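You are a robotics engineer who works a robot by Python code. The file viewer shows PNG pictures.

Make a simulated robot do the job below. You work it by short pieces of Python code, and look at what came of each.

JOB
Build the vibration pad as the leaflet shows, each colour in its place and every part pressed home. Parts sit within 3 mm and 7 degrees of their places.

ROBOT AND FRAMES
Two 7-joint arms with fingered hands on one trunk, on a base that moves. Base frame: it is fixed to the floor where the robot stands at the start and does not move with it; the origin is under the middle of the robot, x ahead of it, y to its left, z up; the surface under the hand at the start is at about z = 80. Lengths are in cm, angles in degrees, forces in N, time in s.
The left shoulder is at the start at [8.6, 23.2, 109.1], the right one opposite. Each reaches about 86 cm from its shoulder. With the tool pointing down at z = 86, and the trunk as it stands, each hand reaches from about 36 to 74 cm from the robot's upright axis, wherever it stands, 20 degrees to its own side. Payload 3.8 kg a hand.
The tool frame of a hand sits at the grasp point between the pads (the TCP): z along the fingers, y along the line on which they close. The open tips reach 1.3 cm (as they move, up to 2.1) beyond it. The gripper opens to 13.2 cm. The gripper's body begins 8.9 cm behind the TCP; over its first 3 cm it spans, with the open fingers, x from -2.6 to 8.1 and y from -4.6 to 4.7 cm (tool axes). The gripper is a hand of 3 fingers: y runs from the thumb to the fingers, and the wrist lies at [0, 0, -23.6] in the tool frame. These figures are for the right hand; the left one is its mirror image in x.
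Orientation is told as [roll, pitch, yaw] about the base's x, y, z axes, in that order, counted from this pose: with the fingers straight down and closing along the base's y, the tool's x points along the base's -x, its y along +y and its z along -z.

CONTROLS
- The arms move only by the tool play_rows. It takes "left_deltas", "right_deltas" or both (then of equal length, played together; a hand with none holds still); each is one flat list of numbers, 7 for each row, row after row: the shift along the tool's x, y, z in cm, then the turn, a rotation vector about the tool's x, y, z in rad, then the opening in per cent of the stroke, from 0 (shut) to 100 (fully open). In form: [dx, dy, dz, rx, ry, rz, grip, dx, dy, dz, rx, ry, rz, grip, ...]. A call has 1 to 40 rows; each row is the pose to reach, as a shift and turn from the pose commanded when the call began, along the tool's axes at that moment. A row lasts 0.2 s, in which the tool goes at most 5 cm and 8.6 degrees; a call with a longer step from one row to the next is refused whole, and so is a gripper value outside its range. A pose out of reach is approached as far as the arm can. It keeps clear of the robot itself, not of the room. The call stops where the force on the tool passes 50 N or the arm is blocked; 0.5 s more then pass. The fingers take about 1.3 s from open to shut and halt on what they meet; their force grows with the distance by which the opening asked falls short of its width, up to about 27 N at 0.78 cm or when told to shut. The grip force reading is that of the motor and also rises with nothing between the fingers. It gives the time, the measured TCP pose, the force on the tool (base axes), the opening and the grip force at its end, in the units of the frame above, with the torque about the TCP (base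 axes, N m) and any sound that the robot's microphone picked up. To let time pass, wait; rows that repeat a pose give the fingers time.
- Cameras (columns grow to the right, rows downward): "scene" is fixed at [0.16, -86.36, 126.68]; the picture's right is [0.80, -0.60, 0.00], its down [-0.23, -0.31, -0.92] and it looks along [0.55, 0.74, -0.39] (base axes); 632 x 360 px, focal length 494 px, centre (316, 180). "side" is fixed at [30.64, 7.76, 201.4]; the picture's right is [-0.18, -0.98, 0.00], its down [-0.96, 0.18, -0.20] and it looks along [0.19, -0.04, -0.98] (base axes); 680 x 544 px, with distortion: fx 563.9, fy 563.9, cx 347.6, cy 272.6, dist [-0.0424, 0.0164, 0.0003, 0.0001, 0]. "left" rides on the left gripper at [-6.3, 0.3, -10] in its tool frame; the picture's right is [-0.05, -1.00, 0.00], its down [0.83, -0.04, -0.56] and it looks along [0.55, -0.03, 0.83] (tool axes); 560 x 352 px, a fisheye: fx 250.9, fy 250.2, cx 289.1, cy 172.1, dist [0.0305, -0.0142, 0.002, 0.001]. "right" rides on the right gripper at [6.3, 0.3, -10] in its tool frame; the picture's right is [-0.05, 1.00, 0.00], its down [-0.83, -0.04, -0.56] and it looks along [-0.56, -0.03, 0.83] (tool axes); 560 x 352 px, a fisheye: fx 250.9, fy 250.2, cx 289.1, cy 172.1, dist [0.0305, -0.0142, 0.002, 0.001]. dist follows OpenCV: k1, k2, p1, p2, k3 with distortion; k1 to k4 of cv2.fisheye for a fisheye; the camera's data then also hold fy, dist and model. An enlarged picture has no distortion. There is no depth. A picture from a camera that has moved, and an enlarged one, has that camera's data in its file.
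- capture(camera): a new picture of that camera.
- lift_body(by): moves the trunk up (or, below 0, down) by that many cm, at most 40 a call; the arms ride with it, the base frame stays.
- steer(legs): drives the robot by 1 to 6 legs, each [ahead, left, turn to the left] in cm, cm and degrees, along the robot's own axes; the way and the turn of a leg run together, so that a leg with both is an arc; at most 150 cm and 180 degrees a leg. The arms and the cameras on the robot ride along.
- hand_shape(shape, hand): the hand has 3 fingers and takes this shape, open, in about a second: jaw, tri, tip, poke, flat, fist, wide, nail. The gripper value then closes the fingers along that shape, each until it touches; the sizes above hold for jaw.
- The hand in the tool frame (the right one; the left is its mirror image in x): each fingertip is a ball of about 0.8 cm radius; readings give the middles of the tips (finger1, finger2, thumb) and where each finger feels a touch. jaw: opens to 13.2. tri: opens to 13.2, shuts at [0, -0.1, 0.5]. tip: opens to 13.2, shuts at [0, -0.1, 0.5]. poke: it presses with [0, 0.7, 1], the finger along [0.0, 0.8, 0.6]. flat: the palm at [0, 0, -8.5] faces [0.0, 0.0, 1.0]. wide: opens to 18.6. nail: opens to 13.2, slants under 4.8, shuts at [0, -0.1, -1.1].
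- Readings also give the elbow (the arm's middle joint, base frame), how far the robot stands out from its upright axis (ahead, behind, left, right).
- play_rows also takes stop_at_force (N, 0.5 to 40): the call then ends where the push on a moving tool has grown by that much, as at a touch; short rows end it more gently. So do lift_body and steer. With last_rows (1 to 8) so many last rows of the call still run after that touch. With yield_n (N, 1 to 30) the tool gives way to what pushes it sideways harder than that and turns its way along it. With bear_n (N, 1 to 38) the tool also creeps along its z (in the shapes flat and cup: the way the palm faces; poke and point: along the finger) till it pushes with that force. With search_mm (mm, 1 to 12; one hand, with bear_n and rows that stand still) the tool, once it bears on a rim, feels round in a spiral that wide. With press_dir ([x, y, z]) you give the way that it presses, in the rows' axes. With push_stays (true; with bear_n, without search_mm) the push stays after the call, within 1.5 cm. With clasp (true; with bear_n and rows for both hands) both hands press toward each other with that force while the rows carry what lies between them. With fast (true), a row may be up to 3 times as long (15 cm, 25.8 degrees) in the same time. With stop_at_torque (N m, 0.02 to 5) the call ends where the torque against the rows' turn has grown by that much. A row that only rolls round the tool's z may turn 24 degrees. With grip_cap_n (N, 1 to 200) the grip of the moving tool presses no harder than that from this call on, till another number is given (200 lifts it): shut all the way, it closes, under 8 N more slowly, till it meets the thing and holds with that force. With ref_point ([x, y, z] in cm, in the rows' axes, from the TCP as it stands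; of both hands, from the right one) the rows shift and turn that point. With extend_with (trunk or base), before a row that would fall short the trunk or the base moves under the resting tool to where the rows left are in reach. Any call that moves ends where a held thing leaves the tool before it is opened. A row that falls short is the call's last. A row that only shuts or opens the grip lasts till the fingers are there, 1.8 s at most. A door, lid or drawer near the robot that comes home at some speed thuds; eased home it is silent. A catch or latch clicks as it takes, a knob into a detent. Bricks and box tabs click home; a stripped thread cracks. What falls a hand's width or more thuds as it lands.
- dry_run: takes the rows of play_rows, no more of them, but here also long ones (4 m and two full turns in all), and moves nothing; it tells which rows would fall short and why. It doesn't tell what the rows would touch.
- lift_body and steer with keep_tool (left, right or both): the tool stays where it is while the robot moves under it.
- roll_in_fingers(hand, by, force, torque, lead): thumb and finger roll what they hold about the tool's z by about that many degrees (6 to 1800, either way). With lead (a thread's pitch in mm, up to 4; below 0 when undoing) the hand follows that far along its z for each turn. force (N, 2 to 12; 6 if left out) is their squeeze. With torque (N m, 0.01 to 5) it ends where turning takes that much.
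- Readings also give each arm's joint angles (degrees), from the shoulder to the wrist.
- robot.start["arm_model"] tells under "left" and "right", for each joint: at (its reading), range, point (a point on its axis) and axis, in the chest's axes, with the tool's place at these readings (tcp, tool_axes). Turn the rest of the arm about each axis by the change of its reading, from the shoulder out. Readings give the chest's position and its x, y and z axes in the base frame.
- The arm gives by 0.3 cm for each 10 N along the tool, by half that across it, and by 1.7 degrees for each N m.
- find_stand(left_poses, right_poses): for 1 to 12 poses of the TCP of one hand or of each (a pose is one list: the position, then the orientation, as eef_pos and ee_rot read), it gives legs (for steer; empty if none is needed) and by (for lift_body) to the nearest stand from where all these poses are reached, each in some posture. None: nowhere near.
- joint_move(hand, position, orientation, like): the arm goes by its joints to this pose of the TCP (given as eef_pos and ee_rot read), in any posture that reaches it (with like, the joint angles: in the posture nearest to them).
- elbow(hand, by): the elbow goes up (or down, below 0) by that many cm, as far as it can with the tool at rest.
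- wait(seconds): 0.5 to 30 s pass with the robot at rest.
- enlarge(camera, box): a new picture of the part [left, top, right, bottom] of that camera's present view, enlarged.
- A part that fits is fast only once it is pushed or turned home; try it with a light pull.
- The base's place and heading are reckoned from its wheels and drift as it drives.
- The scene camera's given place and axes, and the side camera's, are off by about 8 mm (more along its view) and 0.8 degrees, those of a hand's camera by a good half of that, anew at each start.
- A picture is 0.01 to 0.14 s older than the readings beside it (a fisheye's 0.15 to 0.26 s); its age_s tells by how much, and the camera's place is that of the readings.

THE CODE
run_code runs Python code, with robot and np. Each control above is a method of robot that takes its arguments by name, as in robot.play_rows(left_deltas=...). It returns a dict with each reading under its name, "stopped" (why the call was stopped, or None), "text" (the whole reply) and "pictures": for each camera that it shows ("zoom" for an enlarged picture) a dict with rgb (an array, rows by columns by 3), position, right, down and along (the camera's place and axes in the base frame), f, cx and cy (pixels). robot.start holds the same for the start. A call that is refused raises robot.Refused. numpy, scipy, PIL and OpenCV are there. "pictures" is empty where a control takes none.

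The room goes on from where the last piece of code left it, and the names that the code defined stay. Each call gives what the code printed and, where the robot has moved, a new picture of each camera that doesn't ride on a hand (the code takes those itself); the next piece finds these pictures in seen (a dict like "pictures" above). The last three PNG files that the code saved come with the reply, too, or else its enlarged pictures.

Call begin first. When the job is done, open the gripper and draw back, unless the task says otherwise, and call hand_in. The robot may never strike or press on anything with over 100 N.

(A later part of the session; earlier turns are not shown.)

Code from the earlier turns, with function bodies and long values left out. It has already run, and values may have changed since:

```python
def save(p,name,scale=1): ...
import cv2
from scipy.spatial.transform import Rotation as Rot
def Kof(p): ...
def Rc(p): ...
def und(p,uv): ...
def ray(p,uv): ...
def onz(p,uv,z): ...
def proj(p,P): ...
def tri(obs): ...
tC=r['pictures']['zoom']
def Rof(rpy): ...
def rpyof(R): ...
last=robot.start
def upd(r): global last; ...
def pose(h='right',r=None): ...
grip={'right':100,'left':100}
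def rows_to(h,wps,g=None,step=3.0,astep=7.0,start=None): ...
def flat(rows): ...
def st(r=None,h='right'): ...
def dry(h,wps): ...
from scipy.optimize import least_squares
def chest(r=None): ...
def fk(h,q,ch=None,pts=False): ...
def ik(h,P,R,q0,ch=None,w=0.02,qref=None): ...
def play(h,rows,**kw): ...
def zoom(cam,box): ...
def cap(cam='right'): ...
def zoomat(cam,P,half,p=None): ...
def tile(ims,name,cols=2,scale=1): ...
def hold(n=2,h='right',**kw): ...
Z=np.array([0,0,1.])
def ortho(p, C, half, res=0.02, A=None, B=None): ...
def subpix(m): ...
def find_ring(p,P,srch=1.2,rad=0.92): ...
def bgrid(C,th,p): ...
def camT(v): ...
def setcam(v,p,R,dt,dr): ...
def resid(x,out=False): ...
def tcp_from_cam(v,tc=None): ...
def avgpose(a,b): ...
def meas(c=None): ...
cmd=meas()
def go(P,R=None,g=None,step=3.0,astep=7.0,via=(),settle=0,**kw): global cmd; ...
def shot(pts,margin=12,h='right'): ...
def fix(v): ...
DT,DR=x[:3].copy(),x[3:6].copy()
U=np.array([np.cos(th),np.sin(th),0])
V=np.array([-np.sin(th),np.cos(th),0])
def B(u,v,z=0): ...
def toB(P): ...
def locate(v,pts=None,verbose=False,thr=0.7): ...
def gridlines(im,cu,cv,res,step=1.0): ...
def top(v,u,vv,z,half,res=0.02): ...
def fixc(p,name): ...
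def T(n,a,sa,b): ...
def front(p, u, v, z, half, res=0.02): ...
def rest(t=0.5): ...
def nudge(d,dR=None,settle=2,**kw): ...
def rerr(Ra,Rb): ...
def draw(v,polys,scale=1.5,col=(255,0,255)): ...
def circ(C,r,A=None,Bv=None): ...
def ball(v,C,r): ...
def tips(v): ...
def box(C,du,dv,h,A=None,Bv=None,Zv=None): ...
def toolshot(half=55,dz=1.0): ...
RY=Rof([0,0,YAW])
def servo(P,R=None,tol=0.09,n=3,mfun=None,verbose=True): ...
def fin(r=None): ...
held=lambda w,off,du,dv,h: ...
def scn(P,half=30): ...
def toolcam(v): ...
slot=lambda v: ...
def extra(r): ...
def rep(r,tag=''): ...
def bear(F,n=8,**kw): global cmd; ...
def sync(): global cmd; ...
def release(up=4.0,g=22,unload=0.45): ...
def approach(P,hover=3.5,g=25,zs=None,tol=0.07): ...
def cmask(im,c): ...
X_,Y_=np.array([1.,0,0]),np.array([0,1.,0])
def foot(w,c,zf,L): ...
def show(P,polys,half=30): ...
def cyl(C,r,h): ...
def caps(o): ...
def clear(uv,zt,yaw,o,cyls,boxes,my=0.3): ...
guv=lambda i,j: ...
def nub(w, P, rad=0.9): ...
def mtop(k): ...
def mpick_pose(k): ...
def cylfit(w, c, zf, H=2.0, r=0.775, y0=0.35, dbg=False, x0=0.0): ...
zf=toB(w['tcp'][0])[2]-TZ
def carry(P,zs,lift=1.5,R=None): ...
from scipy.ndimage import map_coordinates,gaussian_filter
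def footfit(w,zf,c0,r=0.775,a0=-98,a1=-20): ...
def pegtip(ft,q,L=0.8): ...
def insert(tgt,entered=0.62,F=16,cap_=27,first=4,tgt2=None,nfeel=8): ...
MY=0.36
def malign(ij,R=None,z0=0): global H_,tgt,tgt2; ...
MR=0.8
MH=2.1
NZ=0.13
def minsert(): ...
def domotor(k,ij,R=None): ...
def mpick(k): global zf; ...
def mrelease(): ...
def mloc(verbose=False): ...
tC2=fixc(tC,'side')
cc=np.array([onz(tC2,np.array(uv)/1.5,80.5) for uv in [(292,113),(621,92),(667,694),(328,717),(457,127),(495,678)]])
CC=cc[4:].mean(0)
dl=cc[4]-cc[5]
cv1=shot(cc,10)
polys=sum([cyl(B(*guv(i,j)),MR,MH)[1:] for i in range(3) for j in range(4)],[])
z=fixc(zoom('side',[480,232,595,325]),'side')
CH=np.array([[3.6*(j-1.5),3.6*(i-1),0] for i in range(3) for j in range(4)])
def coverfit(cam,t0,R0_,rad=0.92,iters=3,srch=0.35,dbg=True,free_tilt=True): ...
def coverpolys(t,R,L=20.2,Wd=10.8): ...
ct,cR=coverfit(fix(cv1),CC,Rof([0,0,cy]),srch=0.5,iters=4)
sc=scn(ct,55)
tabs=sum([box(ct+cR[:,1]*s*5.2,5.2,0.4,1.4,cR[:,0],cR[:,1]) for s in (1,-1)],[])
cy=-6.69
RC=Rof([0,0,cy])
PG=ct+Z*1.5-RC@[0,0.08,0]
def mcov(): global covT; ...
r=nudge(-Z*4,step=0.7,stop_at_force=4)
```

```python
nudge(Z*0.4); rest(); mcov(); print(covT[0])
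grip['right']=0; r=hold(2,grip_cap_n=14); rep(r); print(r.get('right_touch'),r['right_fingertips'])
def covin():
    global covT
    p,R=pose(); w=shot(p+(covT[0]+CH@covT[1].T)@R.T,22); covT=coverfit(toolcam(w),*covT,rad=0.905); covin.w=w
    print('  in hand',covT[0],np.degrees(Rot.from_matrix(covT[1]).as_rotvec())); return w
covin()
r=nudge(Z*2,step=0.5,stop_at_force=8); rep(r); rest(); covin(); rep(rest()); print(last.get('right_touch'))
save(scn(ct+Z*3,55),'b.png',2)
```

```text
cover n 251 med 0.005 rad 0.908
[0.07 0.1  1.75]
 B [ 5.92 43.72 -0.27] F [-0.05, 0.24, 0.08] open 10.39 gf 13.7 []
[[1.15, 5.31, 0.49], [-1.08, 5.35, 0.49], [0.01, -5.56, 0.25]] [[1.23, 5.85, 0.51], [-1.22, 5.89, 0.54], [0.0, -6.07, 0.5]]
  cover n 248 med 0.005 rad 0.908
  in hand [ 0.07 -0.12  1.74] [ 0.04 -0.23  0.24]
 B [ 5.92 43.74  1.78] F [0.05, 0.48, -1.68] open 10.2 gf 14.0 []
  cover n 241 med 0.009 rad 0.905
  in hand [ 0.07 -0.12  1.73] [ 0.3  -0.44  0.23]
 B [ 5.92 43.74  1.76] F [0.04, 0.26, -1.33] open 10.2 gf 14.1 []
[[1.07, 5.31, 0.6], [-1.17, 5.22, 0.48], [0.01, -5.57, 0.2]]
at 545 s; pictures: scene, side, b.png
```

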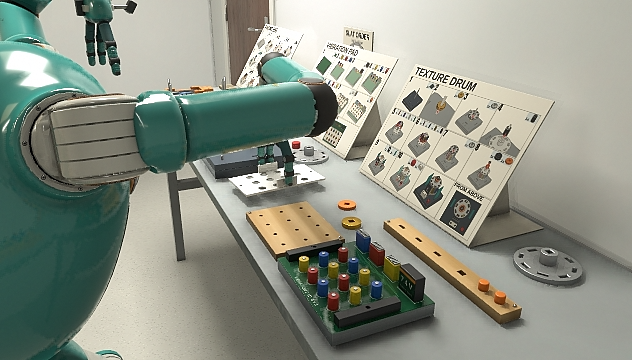

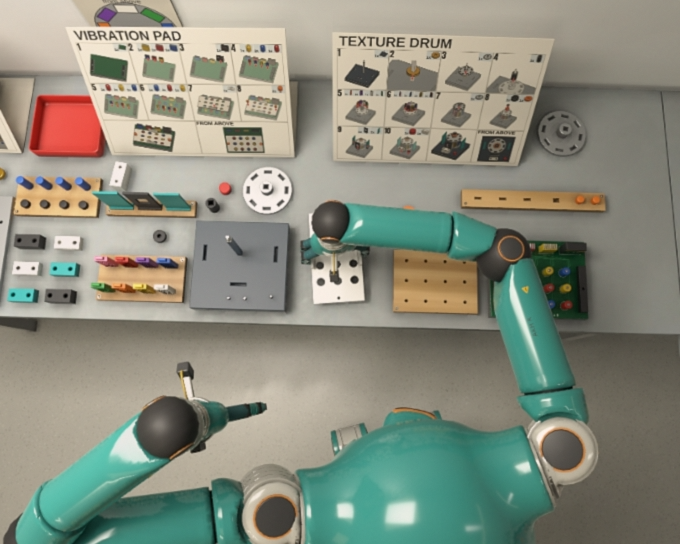

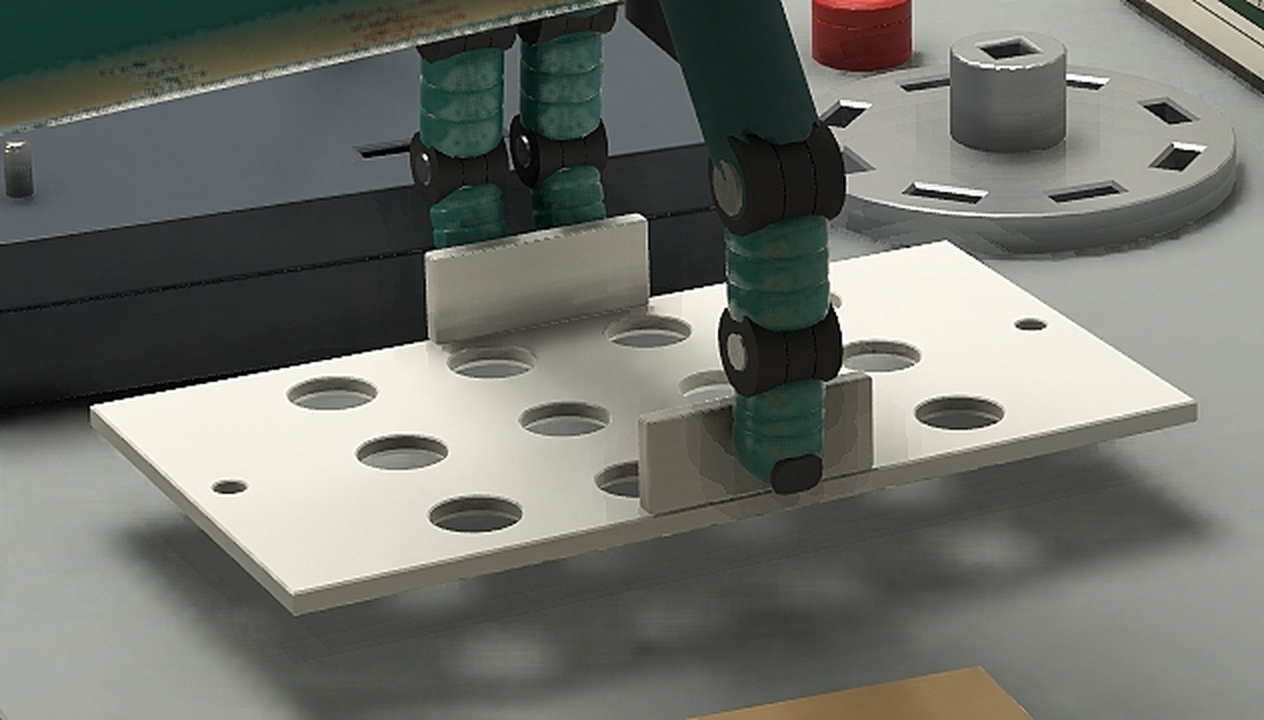

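```python
r=hold(2,grip_cap_n=22); rep(r)
c=toB(cmd[0])
r=go(B(c[0],c[1],9),RC,step=1.5); rep(r)
r=go(B(0,0,9),RY,via=[(B(3,32,9),RC),(B(0,12,9),RY)],step=2.0,astep=5,settle=2); rest(); rep(r); print(r['right_joint angles'])
covin()
def covtarget(z):  # tool pose that puts the cover's top centre at B(0,0,z)
    Rn=RY@covT[1].T; return B(0,0,z)-Rn@covT[0],Rn
P,Rn=covtarget(3.6)
r=go(P,Rn,step=1,settle=2,stop_at_force=4); rest(); rep(r)
w=covin(); p,R=w['tcp']; print(toB(p+R@covT[0]),rerr(R@covT[1],RY))
polys=sum([cyl(B(*guv(i,j)),MR,MH)[1:] for i in range(3) for j in range(4)],[])
save(draw(w,polys,2),'a.png'); save(scn(B(1,0,2),85),'b.png',2)
```

```text
B [ 5.9  43.74  1.76] F [-0.08, 0.27, -1.59] open 10.17 gf 22.1 []
 B [ 6.01 43.88  9.05] F [1.3, -0.9, -0.6] open 10.04 gf 21.9 []
 B [-0.02  0.19  8.8 ] F [-0.57, -0.2, -1.49] open 10.06 gf 21.8 []
[92.2, 111.6, -59.6, 130.1, 106.9, -83.4, 55.9]
  cover n 257 med 0.006 rad 0.906
  in hand [ 0.07 -0.09  1.72] [ 0.3  -0.83  0.29]
 B [0.25 0.13 4.94] F [0.01, -0.12, -1.47] open 10.05 gf 22.1 []
  cover n 250 med 0.006 rad 0.901
  in hand [ 0.06 -0.07  1.73] [ 0.22 -0.94  0.29]
[0.19 0.29 3.23] [-0.1  -0.33 -0.08]
at 557 s; pictures: scene, side, a.png, b.png
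```

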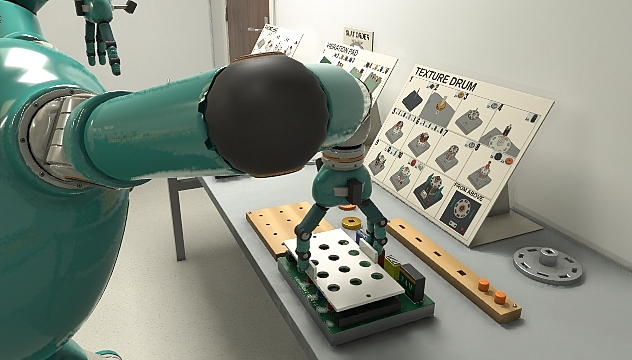

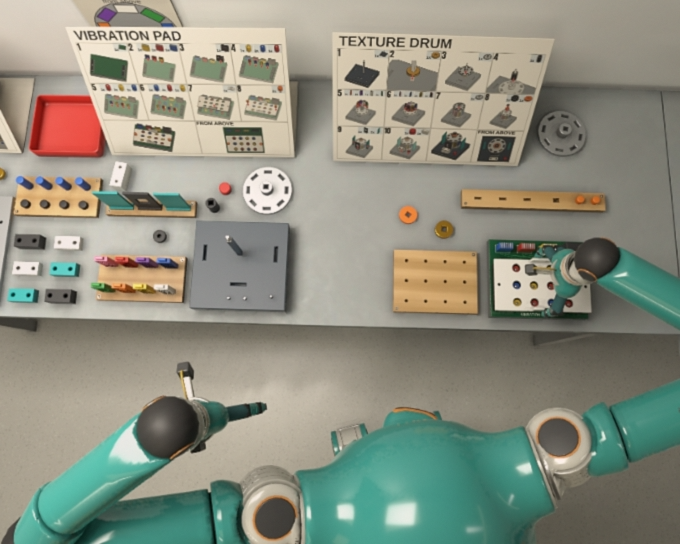

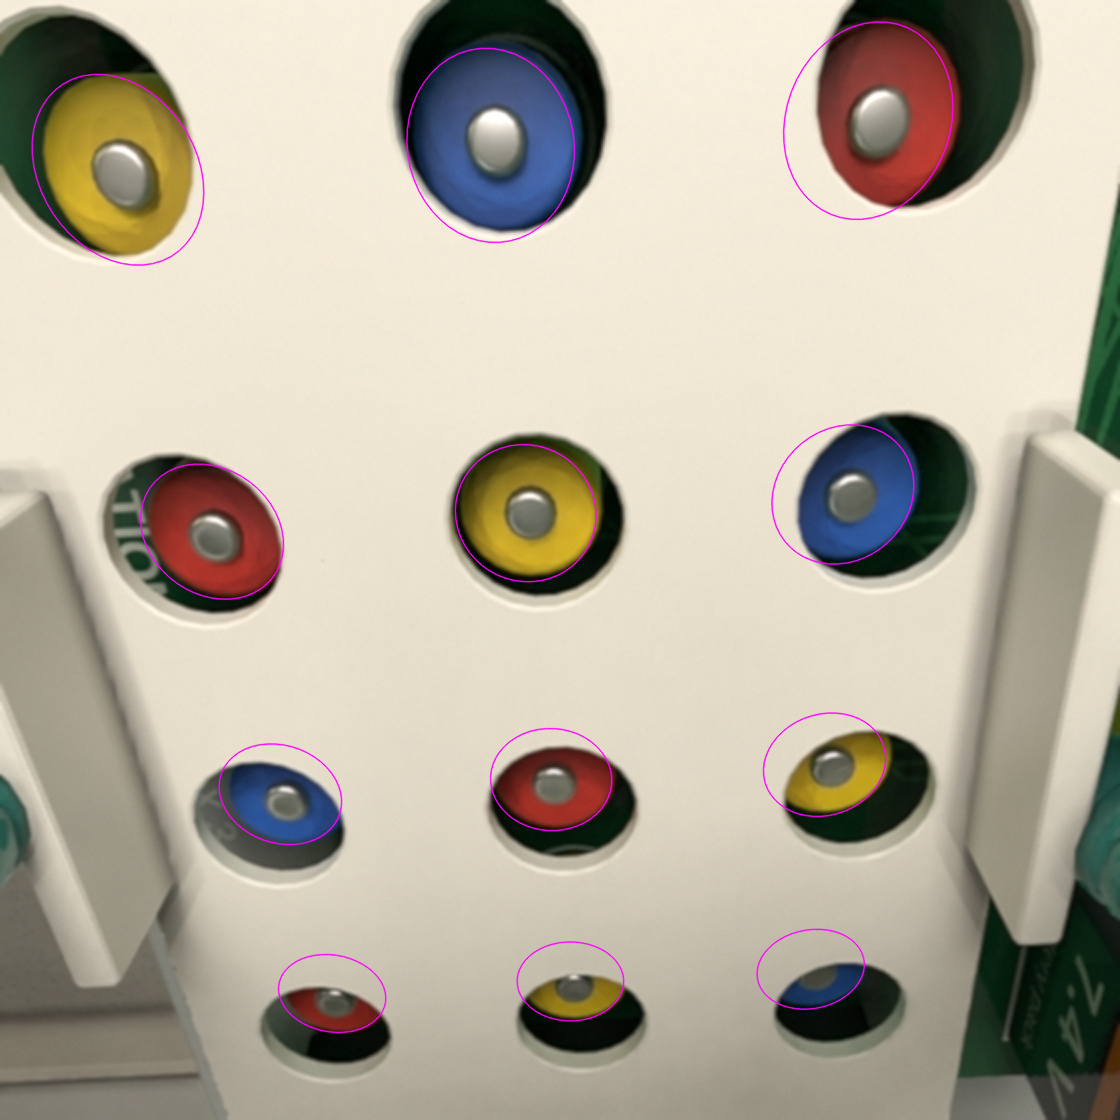

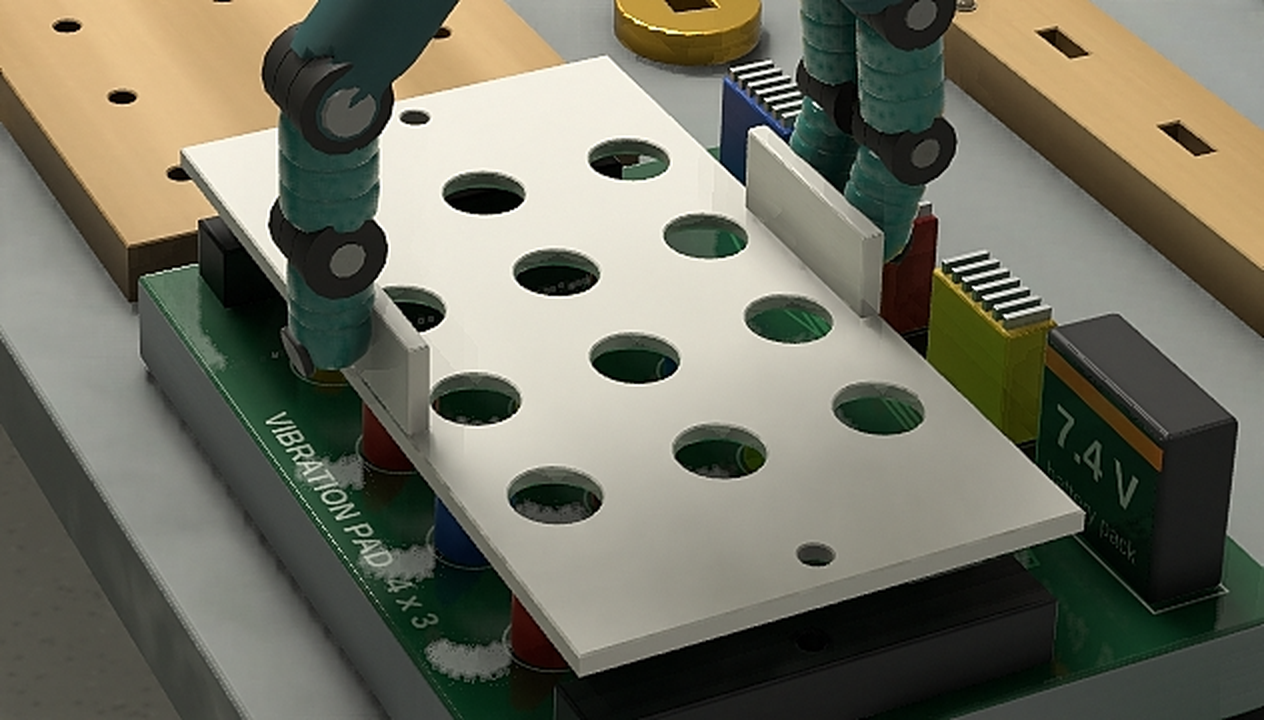

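```python
def nubloc(v,verbose=True):
    w=fix(v); O=[]
    for i in range(3):
        for j in range(4):
            g=B(*guv(i,j),MH+NZ); uv=proj(w,g)[0]
            if uv.min()<25 or uv.max()>535: continue
            q=nub(w,g,0.6)
            if q is not None and np.linalg.norm(q-g)<0.25: O.append((g,proj(w,q)[0]))
    if len(O)<2: print('few nubs',len(O)); return v['tcp']
    G=np.array([g for g,_ in O]);uv=np.array([u for _,u in O]); p,R=v['tcp']
    def f(e):
        w=setcam(v,p+e[:3],Rot.from_rotvec(e[3:]).as_matrix()@R,DT,DR)
        return np.r_[(proj(w,G)-uv).ravel()/1.2,e[:3]/0.06,e[3:]/np.radians(0.12)]
    s=least_squares(f,np.zeros(6),loss='soft_l1'); e=s.x
    if verbose: print('  nubs',len(O),'corr',e[:3],np.degrees(e[3:]),'rms px',(s.fun[:-6].std()*1.2).round(2))
    v['tcp']=(p+e[:3],Rot.from_rotvec(e[3:]).as_matrix()@R); return v['tcp']
def mcov2():
    w=covin(); p,R=nubloc(w); return p+R@covT[0],R@covT[1]
servo(B(0,0,3.0),RY,tol=0.05,n=5,mfun=mcov2)
save(draw(covin.w,polys,1.6),'a.png')
```

```text
cover n 252 med 0.007 rad 0.9
  in hand [ 0.06 -0.07  1.73] [ 0.23 -0.95  0.3 ]
  nubs 9 corr [-0.08 -0.01  0.01] [ 0.   -0.01 -0.06] rms px 1.18
  servo err [-0.12 -0.27 -0.24] [0.1  0.33 0.15]
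  cover n 254 med 0.007 rad 0.9
  in hand [ 0.06 -0.08  1.73] [ 0.19 -0.97  0.3 ]
  nubs 8 corr [ 0.02  0.05 -0.02] [ 0.01 -0.01 -0.01] rms px 1.13
  servo err [0.02 0.04 0.01] [-0.08 -0.05  0.12]
at 558 s; pictures: scene, side, a.png
```

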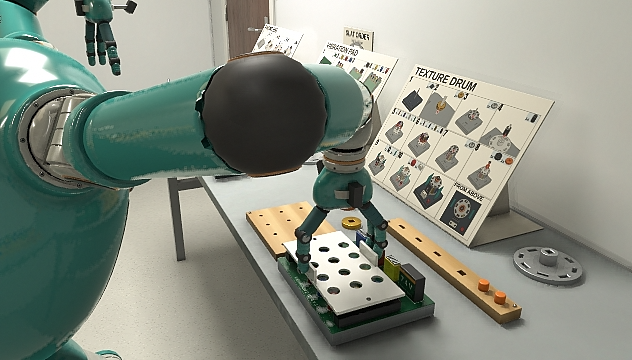

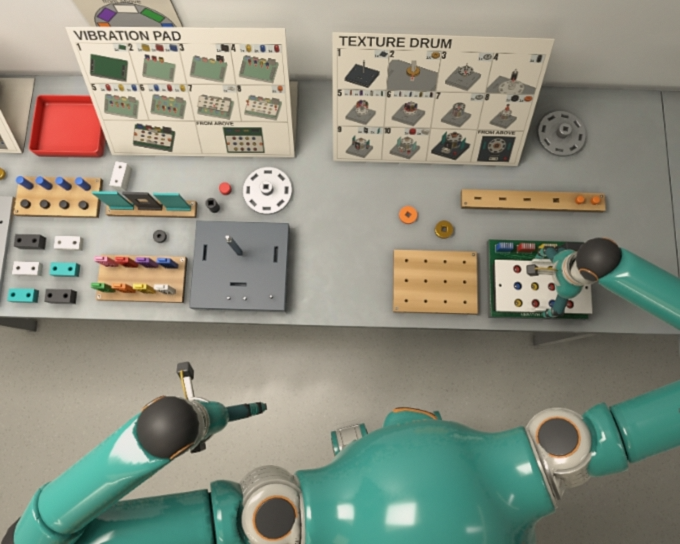

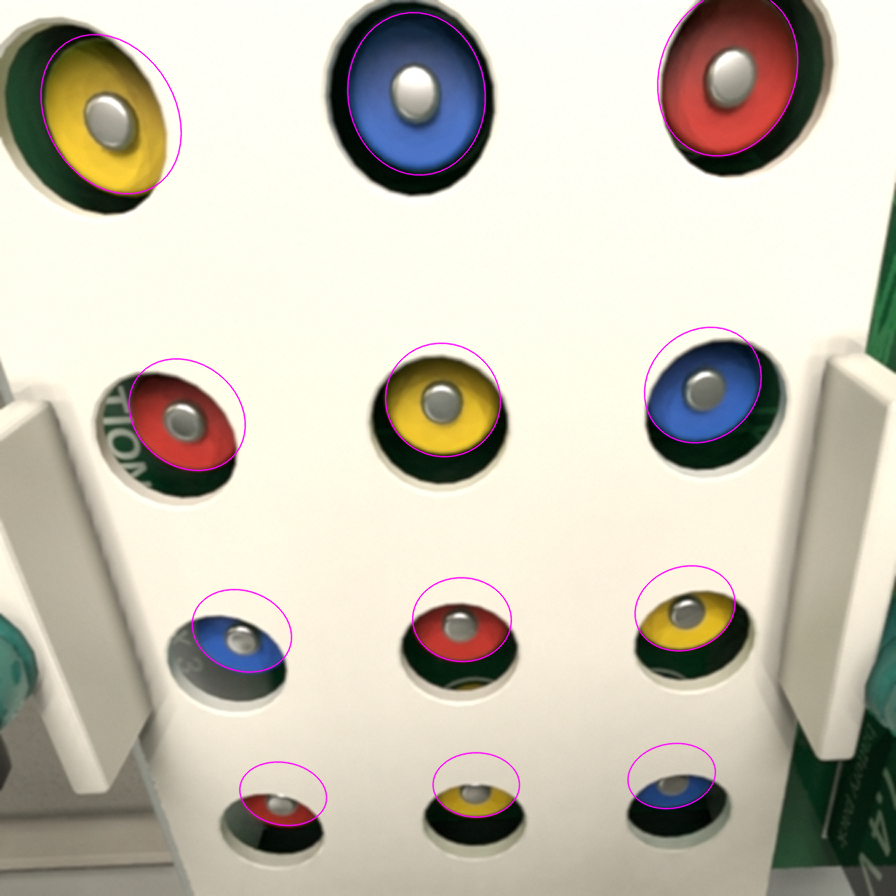

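```python
r=nudge(-Z*0.45,step=0.15,stop_at_force=3); rep(r); rest()
p,R=mcov2(); print(toB(p),rerr(R,RY))
r=bear(3,12); rep(r); rest()
p,R=mcov2(); print(toB(p),rerr(R,RY))
save(draw(covin.w,polys,1.6),'a.png'); save(scn(B(1,0,2),85),'b.png',2)
```

```text
B [-0.06 -0.39  4.19] F [-0.27, -0.38, -1.39] open 10.05 gf 21.9 []
  cover n 256 med 0.006 rad 0.9
  in hand [ 0.06 -0.07  1.74] [ 0.24 -0.97  0.3 ]
  nubs 12 corr [0.02 0.09 0.  ] [ 0.04 -0.04 -0.08] rms px 1.2
[-0.07 -0.23  2.53] [ 0.12  0.08 -0.09]
 B [ 0.16 -0.24  4.16] F [0.77, 1.8, 1.15] open 10.05 gf 22.1 []
  cover n 263 med 0.005 rad 0.901
  in hand [ 0.07 -0.05  1.72] [ 0.14 -1.11  0.29]
  nubs 12 corr [-0.03 -0.02 -0.06] [ 0.03 -0.03 -0.03] rms px 1.1
[ 0.   -0.12  2.37] [ 0.02 -0.12 -0.08]
at 563 s; pictures: scene, side, a.png, b.png
```

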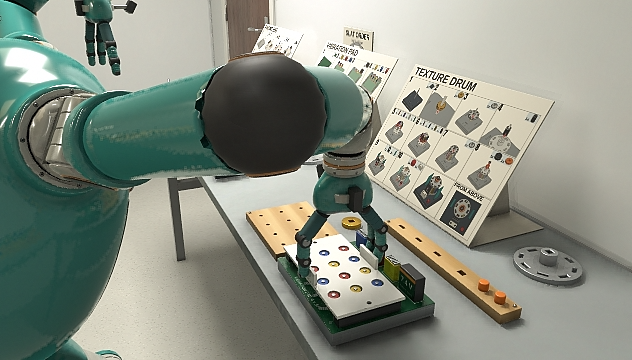

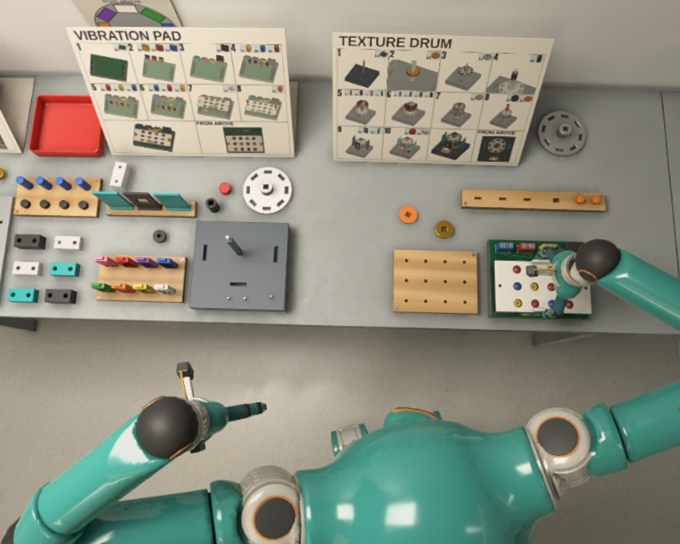

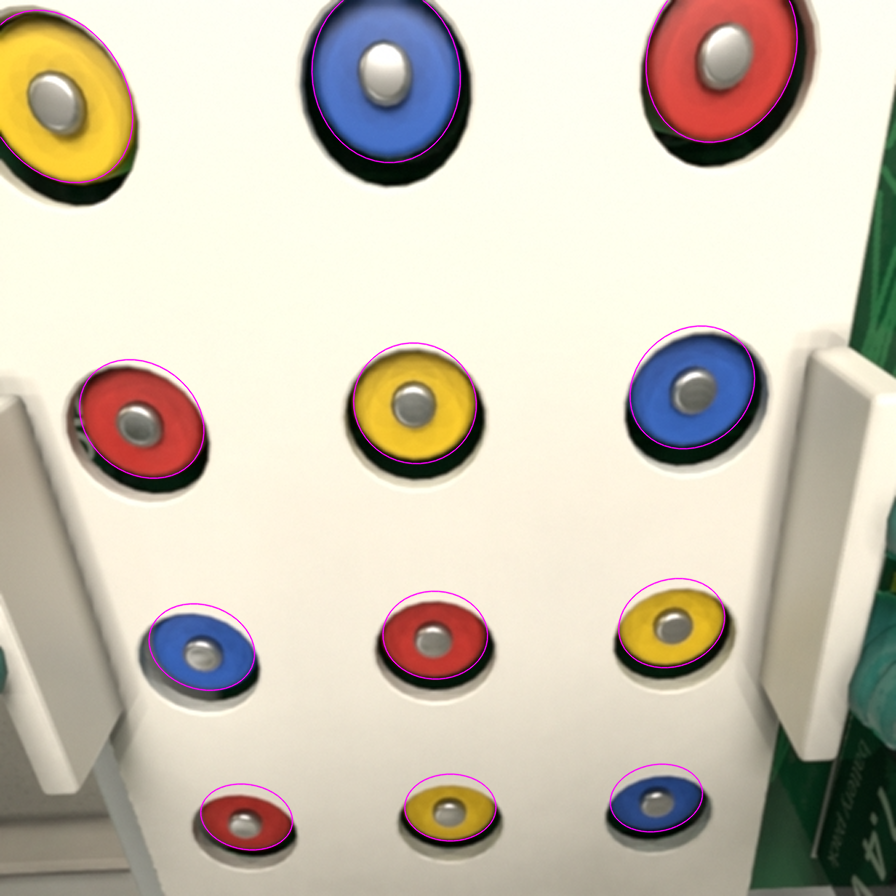

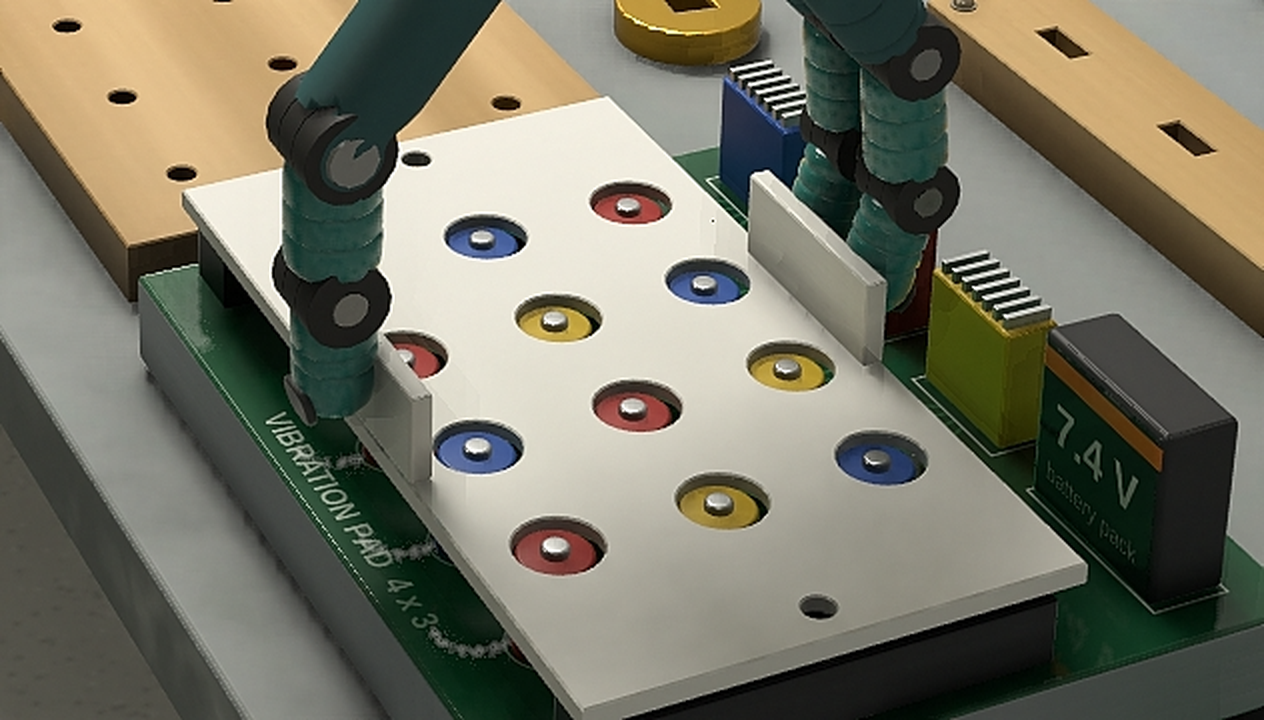

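```python
r=nudge(V*0.22+U*0.03,settle=2); rep(r)
p,R=mcov2(); print(toB(p),rerr(R,RY))
r=bear(4,12); rep(r); rest()
p,R=mcov2(); print(toB(p),rerr(R,RY))
save(draw(covin.w,polys,1.6),'a.png'); save(scn(B(1,0,2),85),'b.png',2)
```

```text
B [ 0.07 -0.14  4.03] F [0.18, 0.02, -1.04] open 10.06 gf 21.4 []
  cover n 270 med 0.006 rad 0.904
  in hand [ 0.06 -0.05  1.73] [ 0.14 -0.8   0.29]
  nubs 12 corr [ 0.    0.01 -0.02] [ 0.03 -0.04 -0.03] rms px 1.08
[ 0.02 -0.08  2.3 ] [ 0.31 -0.05 -0.09]
 B [ 0.08 -0.14  3.71] F [-0.15, -0.12, 1.94] open 10.06 gf 22.1 []
  cover n 269 med 0.006 rad 0.909
  in hand [ 0.06 -0.05  1.7 ] [ 0.19 -1.13  0.31]
  nubs 12 corr [-0.02  0.03  0.01] [ 0.04 -0.04 -0.07] rms px 1.08
[-0.03 -0.04  1.98] [-0.03 -0.01 -0.11]
at 567 s; pictures: scene, side, a.png, b.png
```

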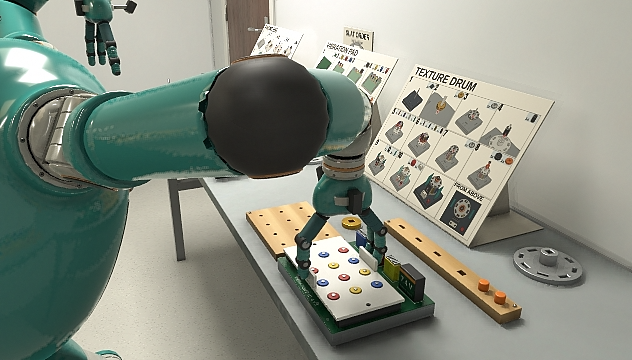

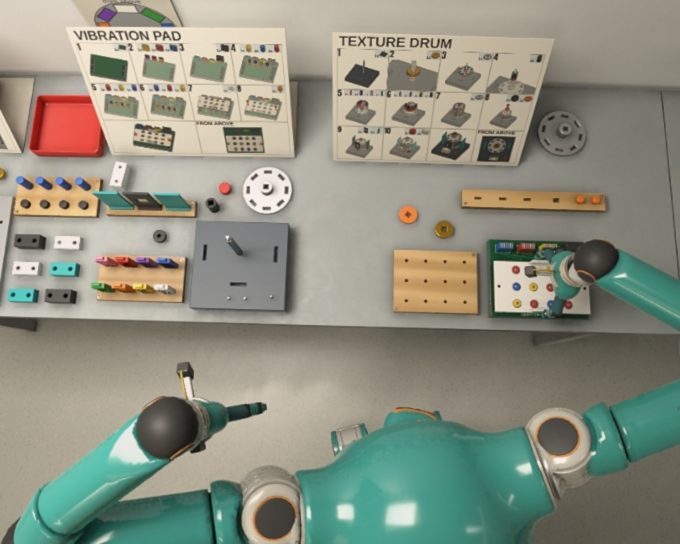

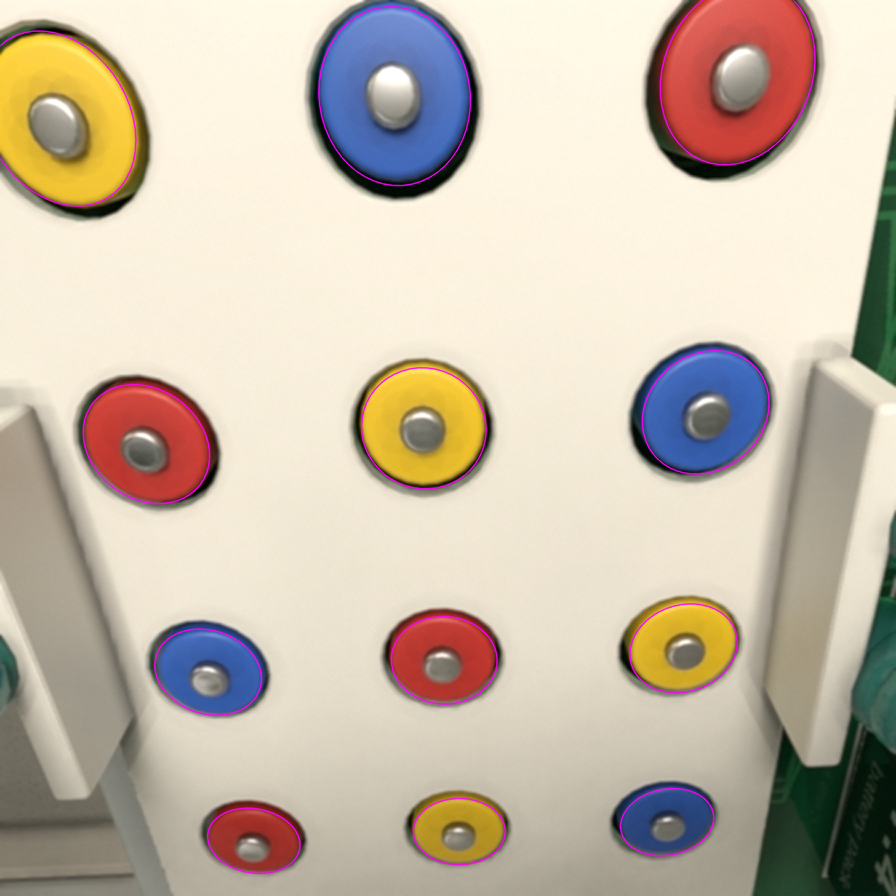

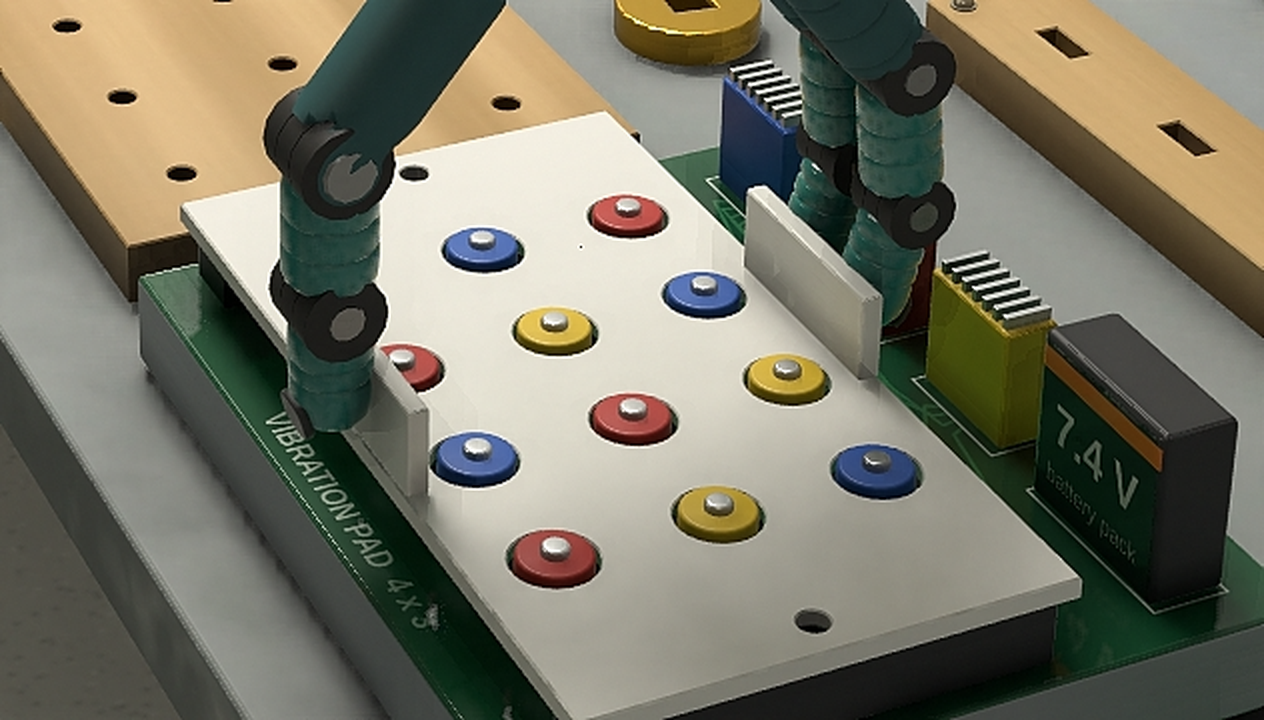

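```python
r=bear(10,8); rep(r); p,R=mcov2(); print(toB(p),rerr(R,RY))
r=nudge(Z*0.4,settle=2); rep(r)
grip['right']=87; r=hold(2); rep(r); print(r.get('right_touch'))
r=nudge(Z*5,step=1,settle=1,stop_at_force=5); rep(r); sync()
w=shot(np.array([B(a*5,b*10,2) for a in(1,-1) for b in (1,-1)]),5); nubloc(w); t,R=coverfit(fix(w),B(0,0,1.97),RY,rad=0.905); print(toB(t),rerr(R,RY))
save(draw(w,coverpolys(t,R),1.6),'a.png')
```

```text
B [ 0.08 -0.14  3.67] F [-0.73, -0.59, 7.9] open 10.06 gf 21.4 []
  cover n 269 med 0.007 rad 0.909
  in hand [ 0.06 -0.05  1.67] [ 0.18 -1.08  0.31]
  nubs 12 corr [-0.02  0.03  0.02] [ 0.04 -0.03 -0.01] rms px 1.08
[-0.03 -0.04  1.98] [-0.04 -0.04 -0.15]
 B [ 0.14 -0.08  3.73] F [-0.38, -0.68, 1.47] open 10.06 gf 22.3 []
 B [ 0.14 -0.1   3.73] F [0.14, 0.01, -0.07] open 11.45 gf 0.0 []
None
 B [ 0.27 -0.04  8.78] F [0.4, -0.5, -0.1] open 11.45 gf 0.2 []
  nubs 12 corr [ 0.01 -0.02  0.04] [ 0.   -0.03 -0.1 ] rms px 0.81
  cover n 288 med 0.005 rad 0.907
[0.02 0.03 1.99] [-0.04  0.13 -0.02]
at 574 s; pictures: scene, side, a.png
```

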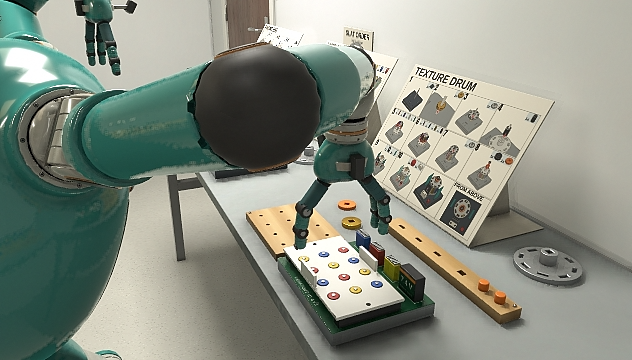

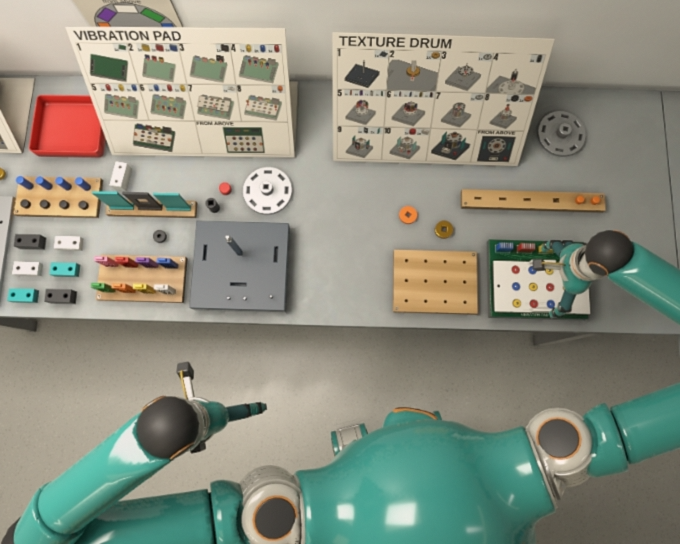

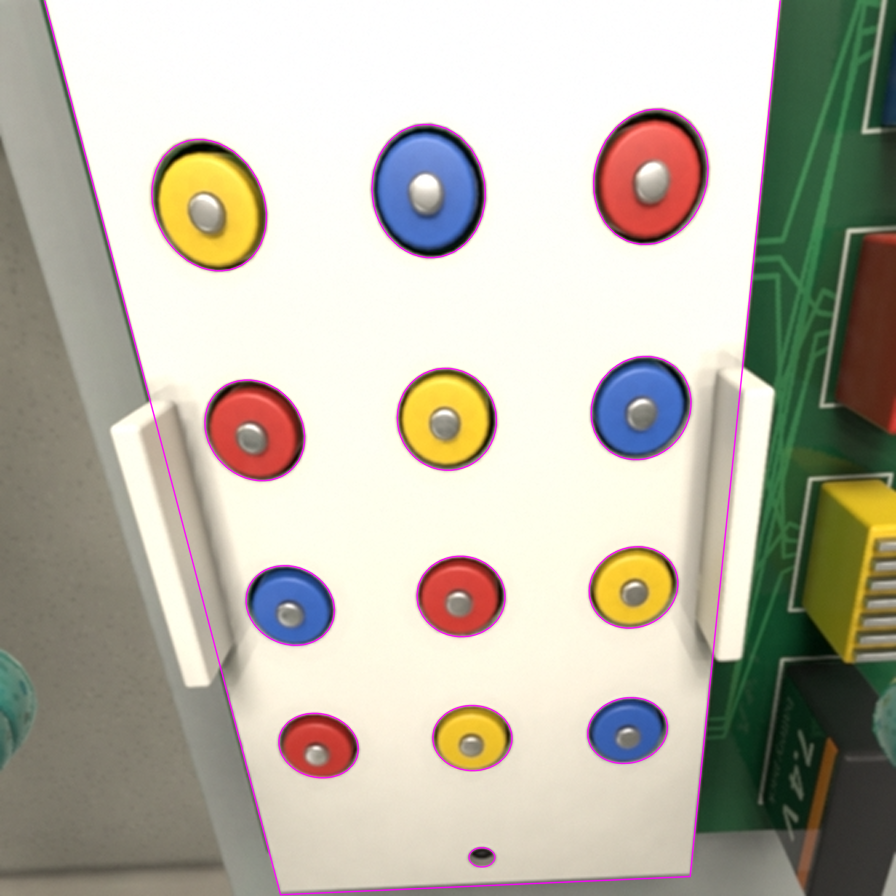

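```python
PIN=[np.array([20.2,-9.92]),np.array([20.2,-13.42])]; RZ=-0.58; PH=1.4
sc=scn(B(20.2,-11.7,0),26); save(draw(sc,sum([cyl(B(*p_,RZ),0.8,PH) for p_ in PIN],[]),2),'b.png')
print(dry('right',[(B(19.85,-13.42,8),RY),(B(19.85,-13.42,1),RY)]))
P=B(*PIN[1],1.1)-RY@[0,MY,0]
r=go(P+Z*2.3,RY,g=13,via=[(B(19,-12,8.5),RY)],settle=2); rest(); rep(r); print(r['right_joint angles'])
servo(P+Z*2.3,tol=0.15,n=1)
w=toolshot(75,2.5); save(draw(w,sum([cyl(B(*p_,RZ),0.8,PH) for p_ in PIN],[]),1.6),'a.png')
```

```text
every row is in reach
right fingertips at the last pose, as now bent (base frame): [[66.1, -53.5, 83.0], [65.6, -55.8, 83.0], [52.9, -51.8, 83.1]]
 B [ 19.78 -13.63   3.46] F [0.33, -0.11, -0.42] open 1.51 gf 0.1 []
[85.5, 89.6, -59.1, 70.9, 96.4, -88.3, 15.5]
  servo err [ 0.07  0.27 -0.15] [ 0.24 -0.13 -0.08]
  servo err [-0.02 -0.07  0.01] [ 0.22 -0.11 -0.13]
at 578 s; pictures: scene, side, b.png, a.png
```

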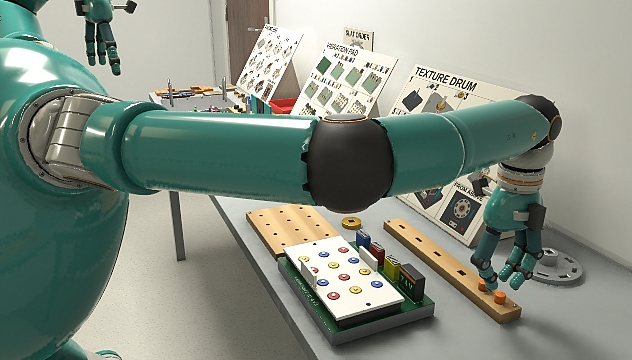

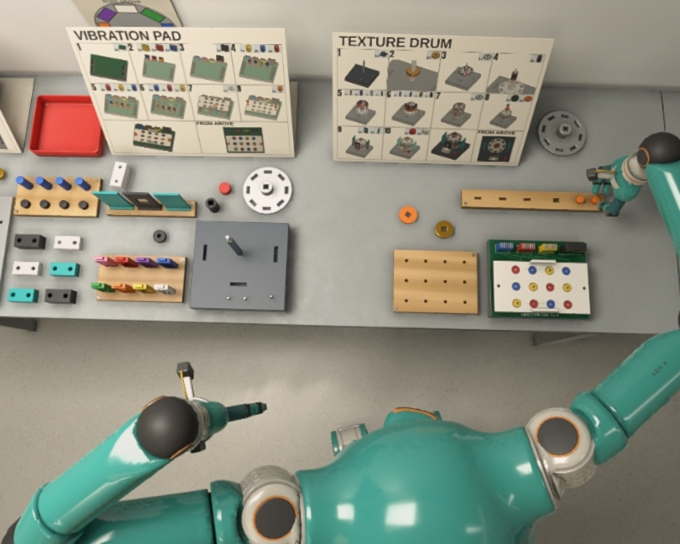

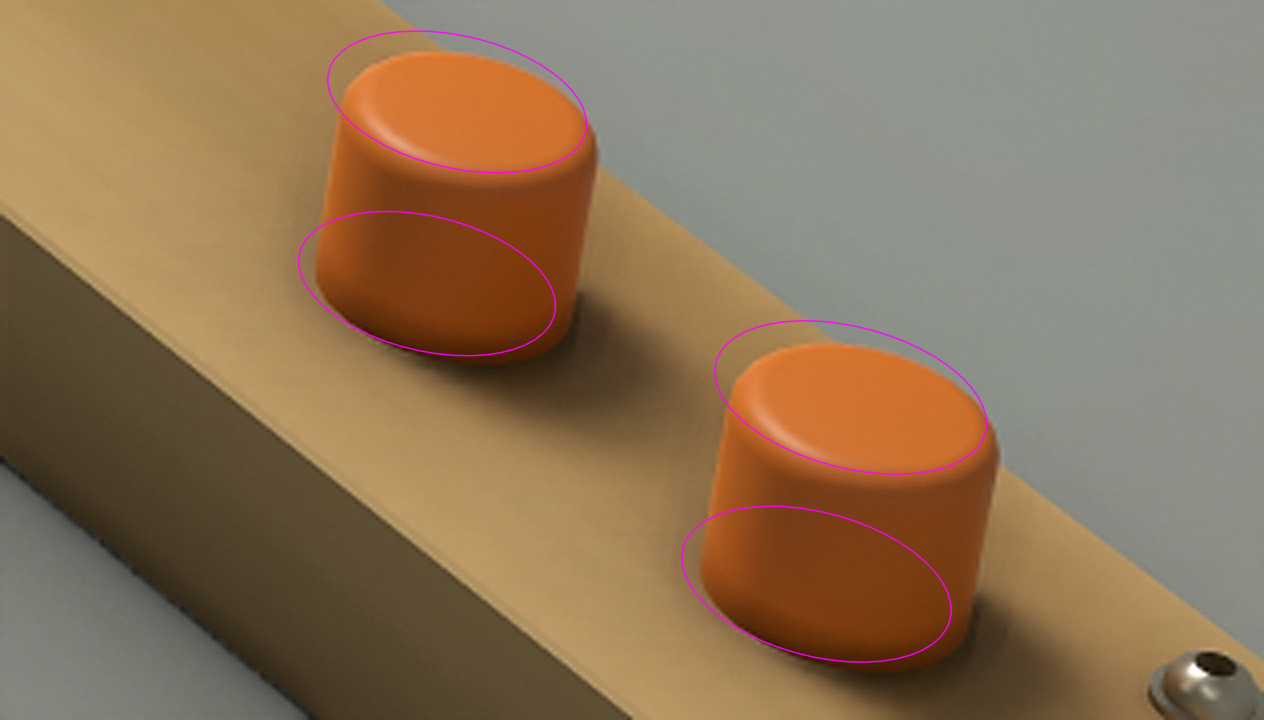

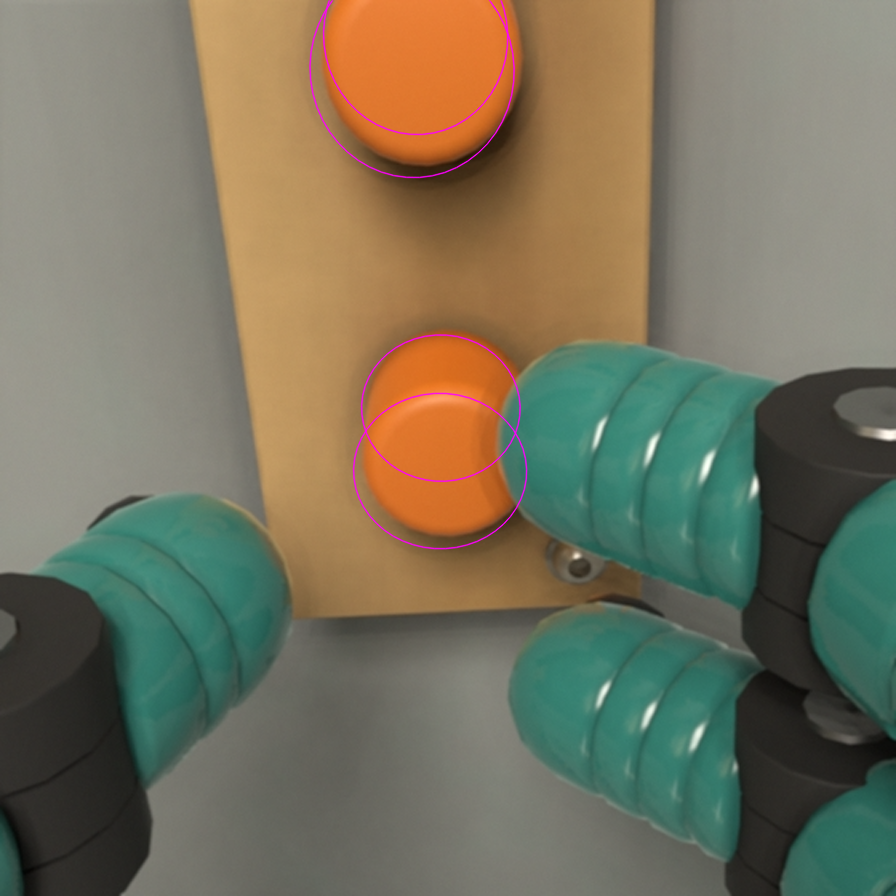

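```python
RZ=-0.68
def pinfit(w,zf,x0=(0,0.36),tilt=True):
    cam=toolcam(w); m=cmask(w['rgb'],'O'); r=0.8; e=0.17
    prof=[(r-e,0),(r-0.3*e,0.3*e),(r,e)]
    def hull(x):
        P=np.vstack([circ(np.array([x[0],x[1],zf-h]),rr,X_,Y_) for rr,h in prof]+[circ(np.array([x[2],x[3],zf-PH+h]),rr,X_,Y_) for rr,h in prof])
        return cv2.convexHull(proj(cam,P).astype(np.float32))
    x=np.array([*x0,*x0],float); roi=np.zeros_like(m); cv2.fillConvexPoly(roi,hull(x).astype(np.int32),1)
    n,lab,stt,_=cv2.connectedComponentsWithStats(m); i=max(range(1,n),key=lambda i:((lab==i)&(roi>0)).sum()); m=(lab==i).astype(np.uint8)
    cs,_=cv2.findContours(m,cv2.RETR_EXTERNAL,cv2.CHAIN_APPROX_NONE); pts=max(cs,key=len)[::3,0].astype(float)+0.5
    keep=np.ones(len(pts),bool); d=ray(cam,pts)
    for k in (0,2):
        t=np.array(last['right_fingertips'][k]); keep&=np.linalg.norm(np.cross(d,t-cam['position']),axis=1)>(0.9 if k==0 else 1.0)
    pts=pts[keep]
    def f(x):
        h=hull(x); return np.r_[np.array([cv2.pointPolygonTest(h,(float(a),float(b)),True) for a,b in pts])-1.0,(x[:2]-x[2:])*(10 if tilt else 300)]
    for sc_ in (6,1.5):
        s=least_squares(f,x,loss='cauchy',f_scale=sc_,x_scale=0.1,jac=lambda x:np.array([(f(x+e_)-f(x-e_))/0.01 for e_ in np.eye(4)*0.005]).T); x=s.x
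    im=w['rgb'].copy(); cv2.polylines(im,[hull(x).astype(np.int32)],True,(255,0,255),1)
    for a,b in pts: im[int(b),int(a)]=(255,255,255)
    w['dbg']=im; print('  pin foot',x[:2],'top',x[2:],'med',round(np.median(abs(s.fun)),2),len(pts))
    return np.array([x[0],x[1],zf]),np.array([x[2],x[3],zf-PH])
def ppick(k):
    global zf
    Pp=B(*PIN[k],RZ)
    def m():
        w=toolshot(45,1.2); p,R=w['tcp']; z_=toB(p)[2]-RZ; f_,t_=pinfit(w,z_); m.w=w
        return Pp-R@np.r_[(f_[:2]+t_[:2])/2,z_],R
    P=Pp+Z*1.75-RY@[0,MY,0]
    r=go(cmd[0]+(P-meas()[0]),step=0.5,stop_at_force=4); rep(r); rest()
    servo(P,tol=0.07,mfun=m)
    r=bear(2,8); rep(r,'nails'); print(r.get('right_touch')); p,R=m(); print(toB(p)-toB(P)); zf=toB(p)[2]-RZ
    return m.w
PIN=[np.array([20.28,-9.9]),np.array([20.28,-13.4])]
w=ppick(1); save(w['dbg'],'a.png',1.4); save(scn(B(*PIN[1],0),26),'b.png',2)
```

```text
B [ 19.94 -13.42   1.02] F [0.0, 0.0, 0.5] open 1.52 gf 0.0 []
  pin foot [-0.    0.33] top [-0.12  0.32] med 0.63 206
  servo err [-0.03 -0.07  0.11] [ 0.21 -0.08 -0.1 ]
nails B [ 19.93 -13.44   0.89] F [0.18, -0.27, 1.98] open 1.65 gf 0.0 []
[[1.34, 1.66, 1.45], [-0.98, 1.64, 1.44], None]
  pin foot [0.01 0.38] top [-0.1   0.37] med 0.49 242
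[-0.01  0.05 -0.27]
at 582 s; pictures: scene, side, a.png, b.png
```

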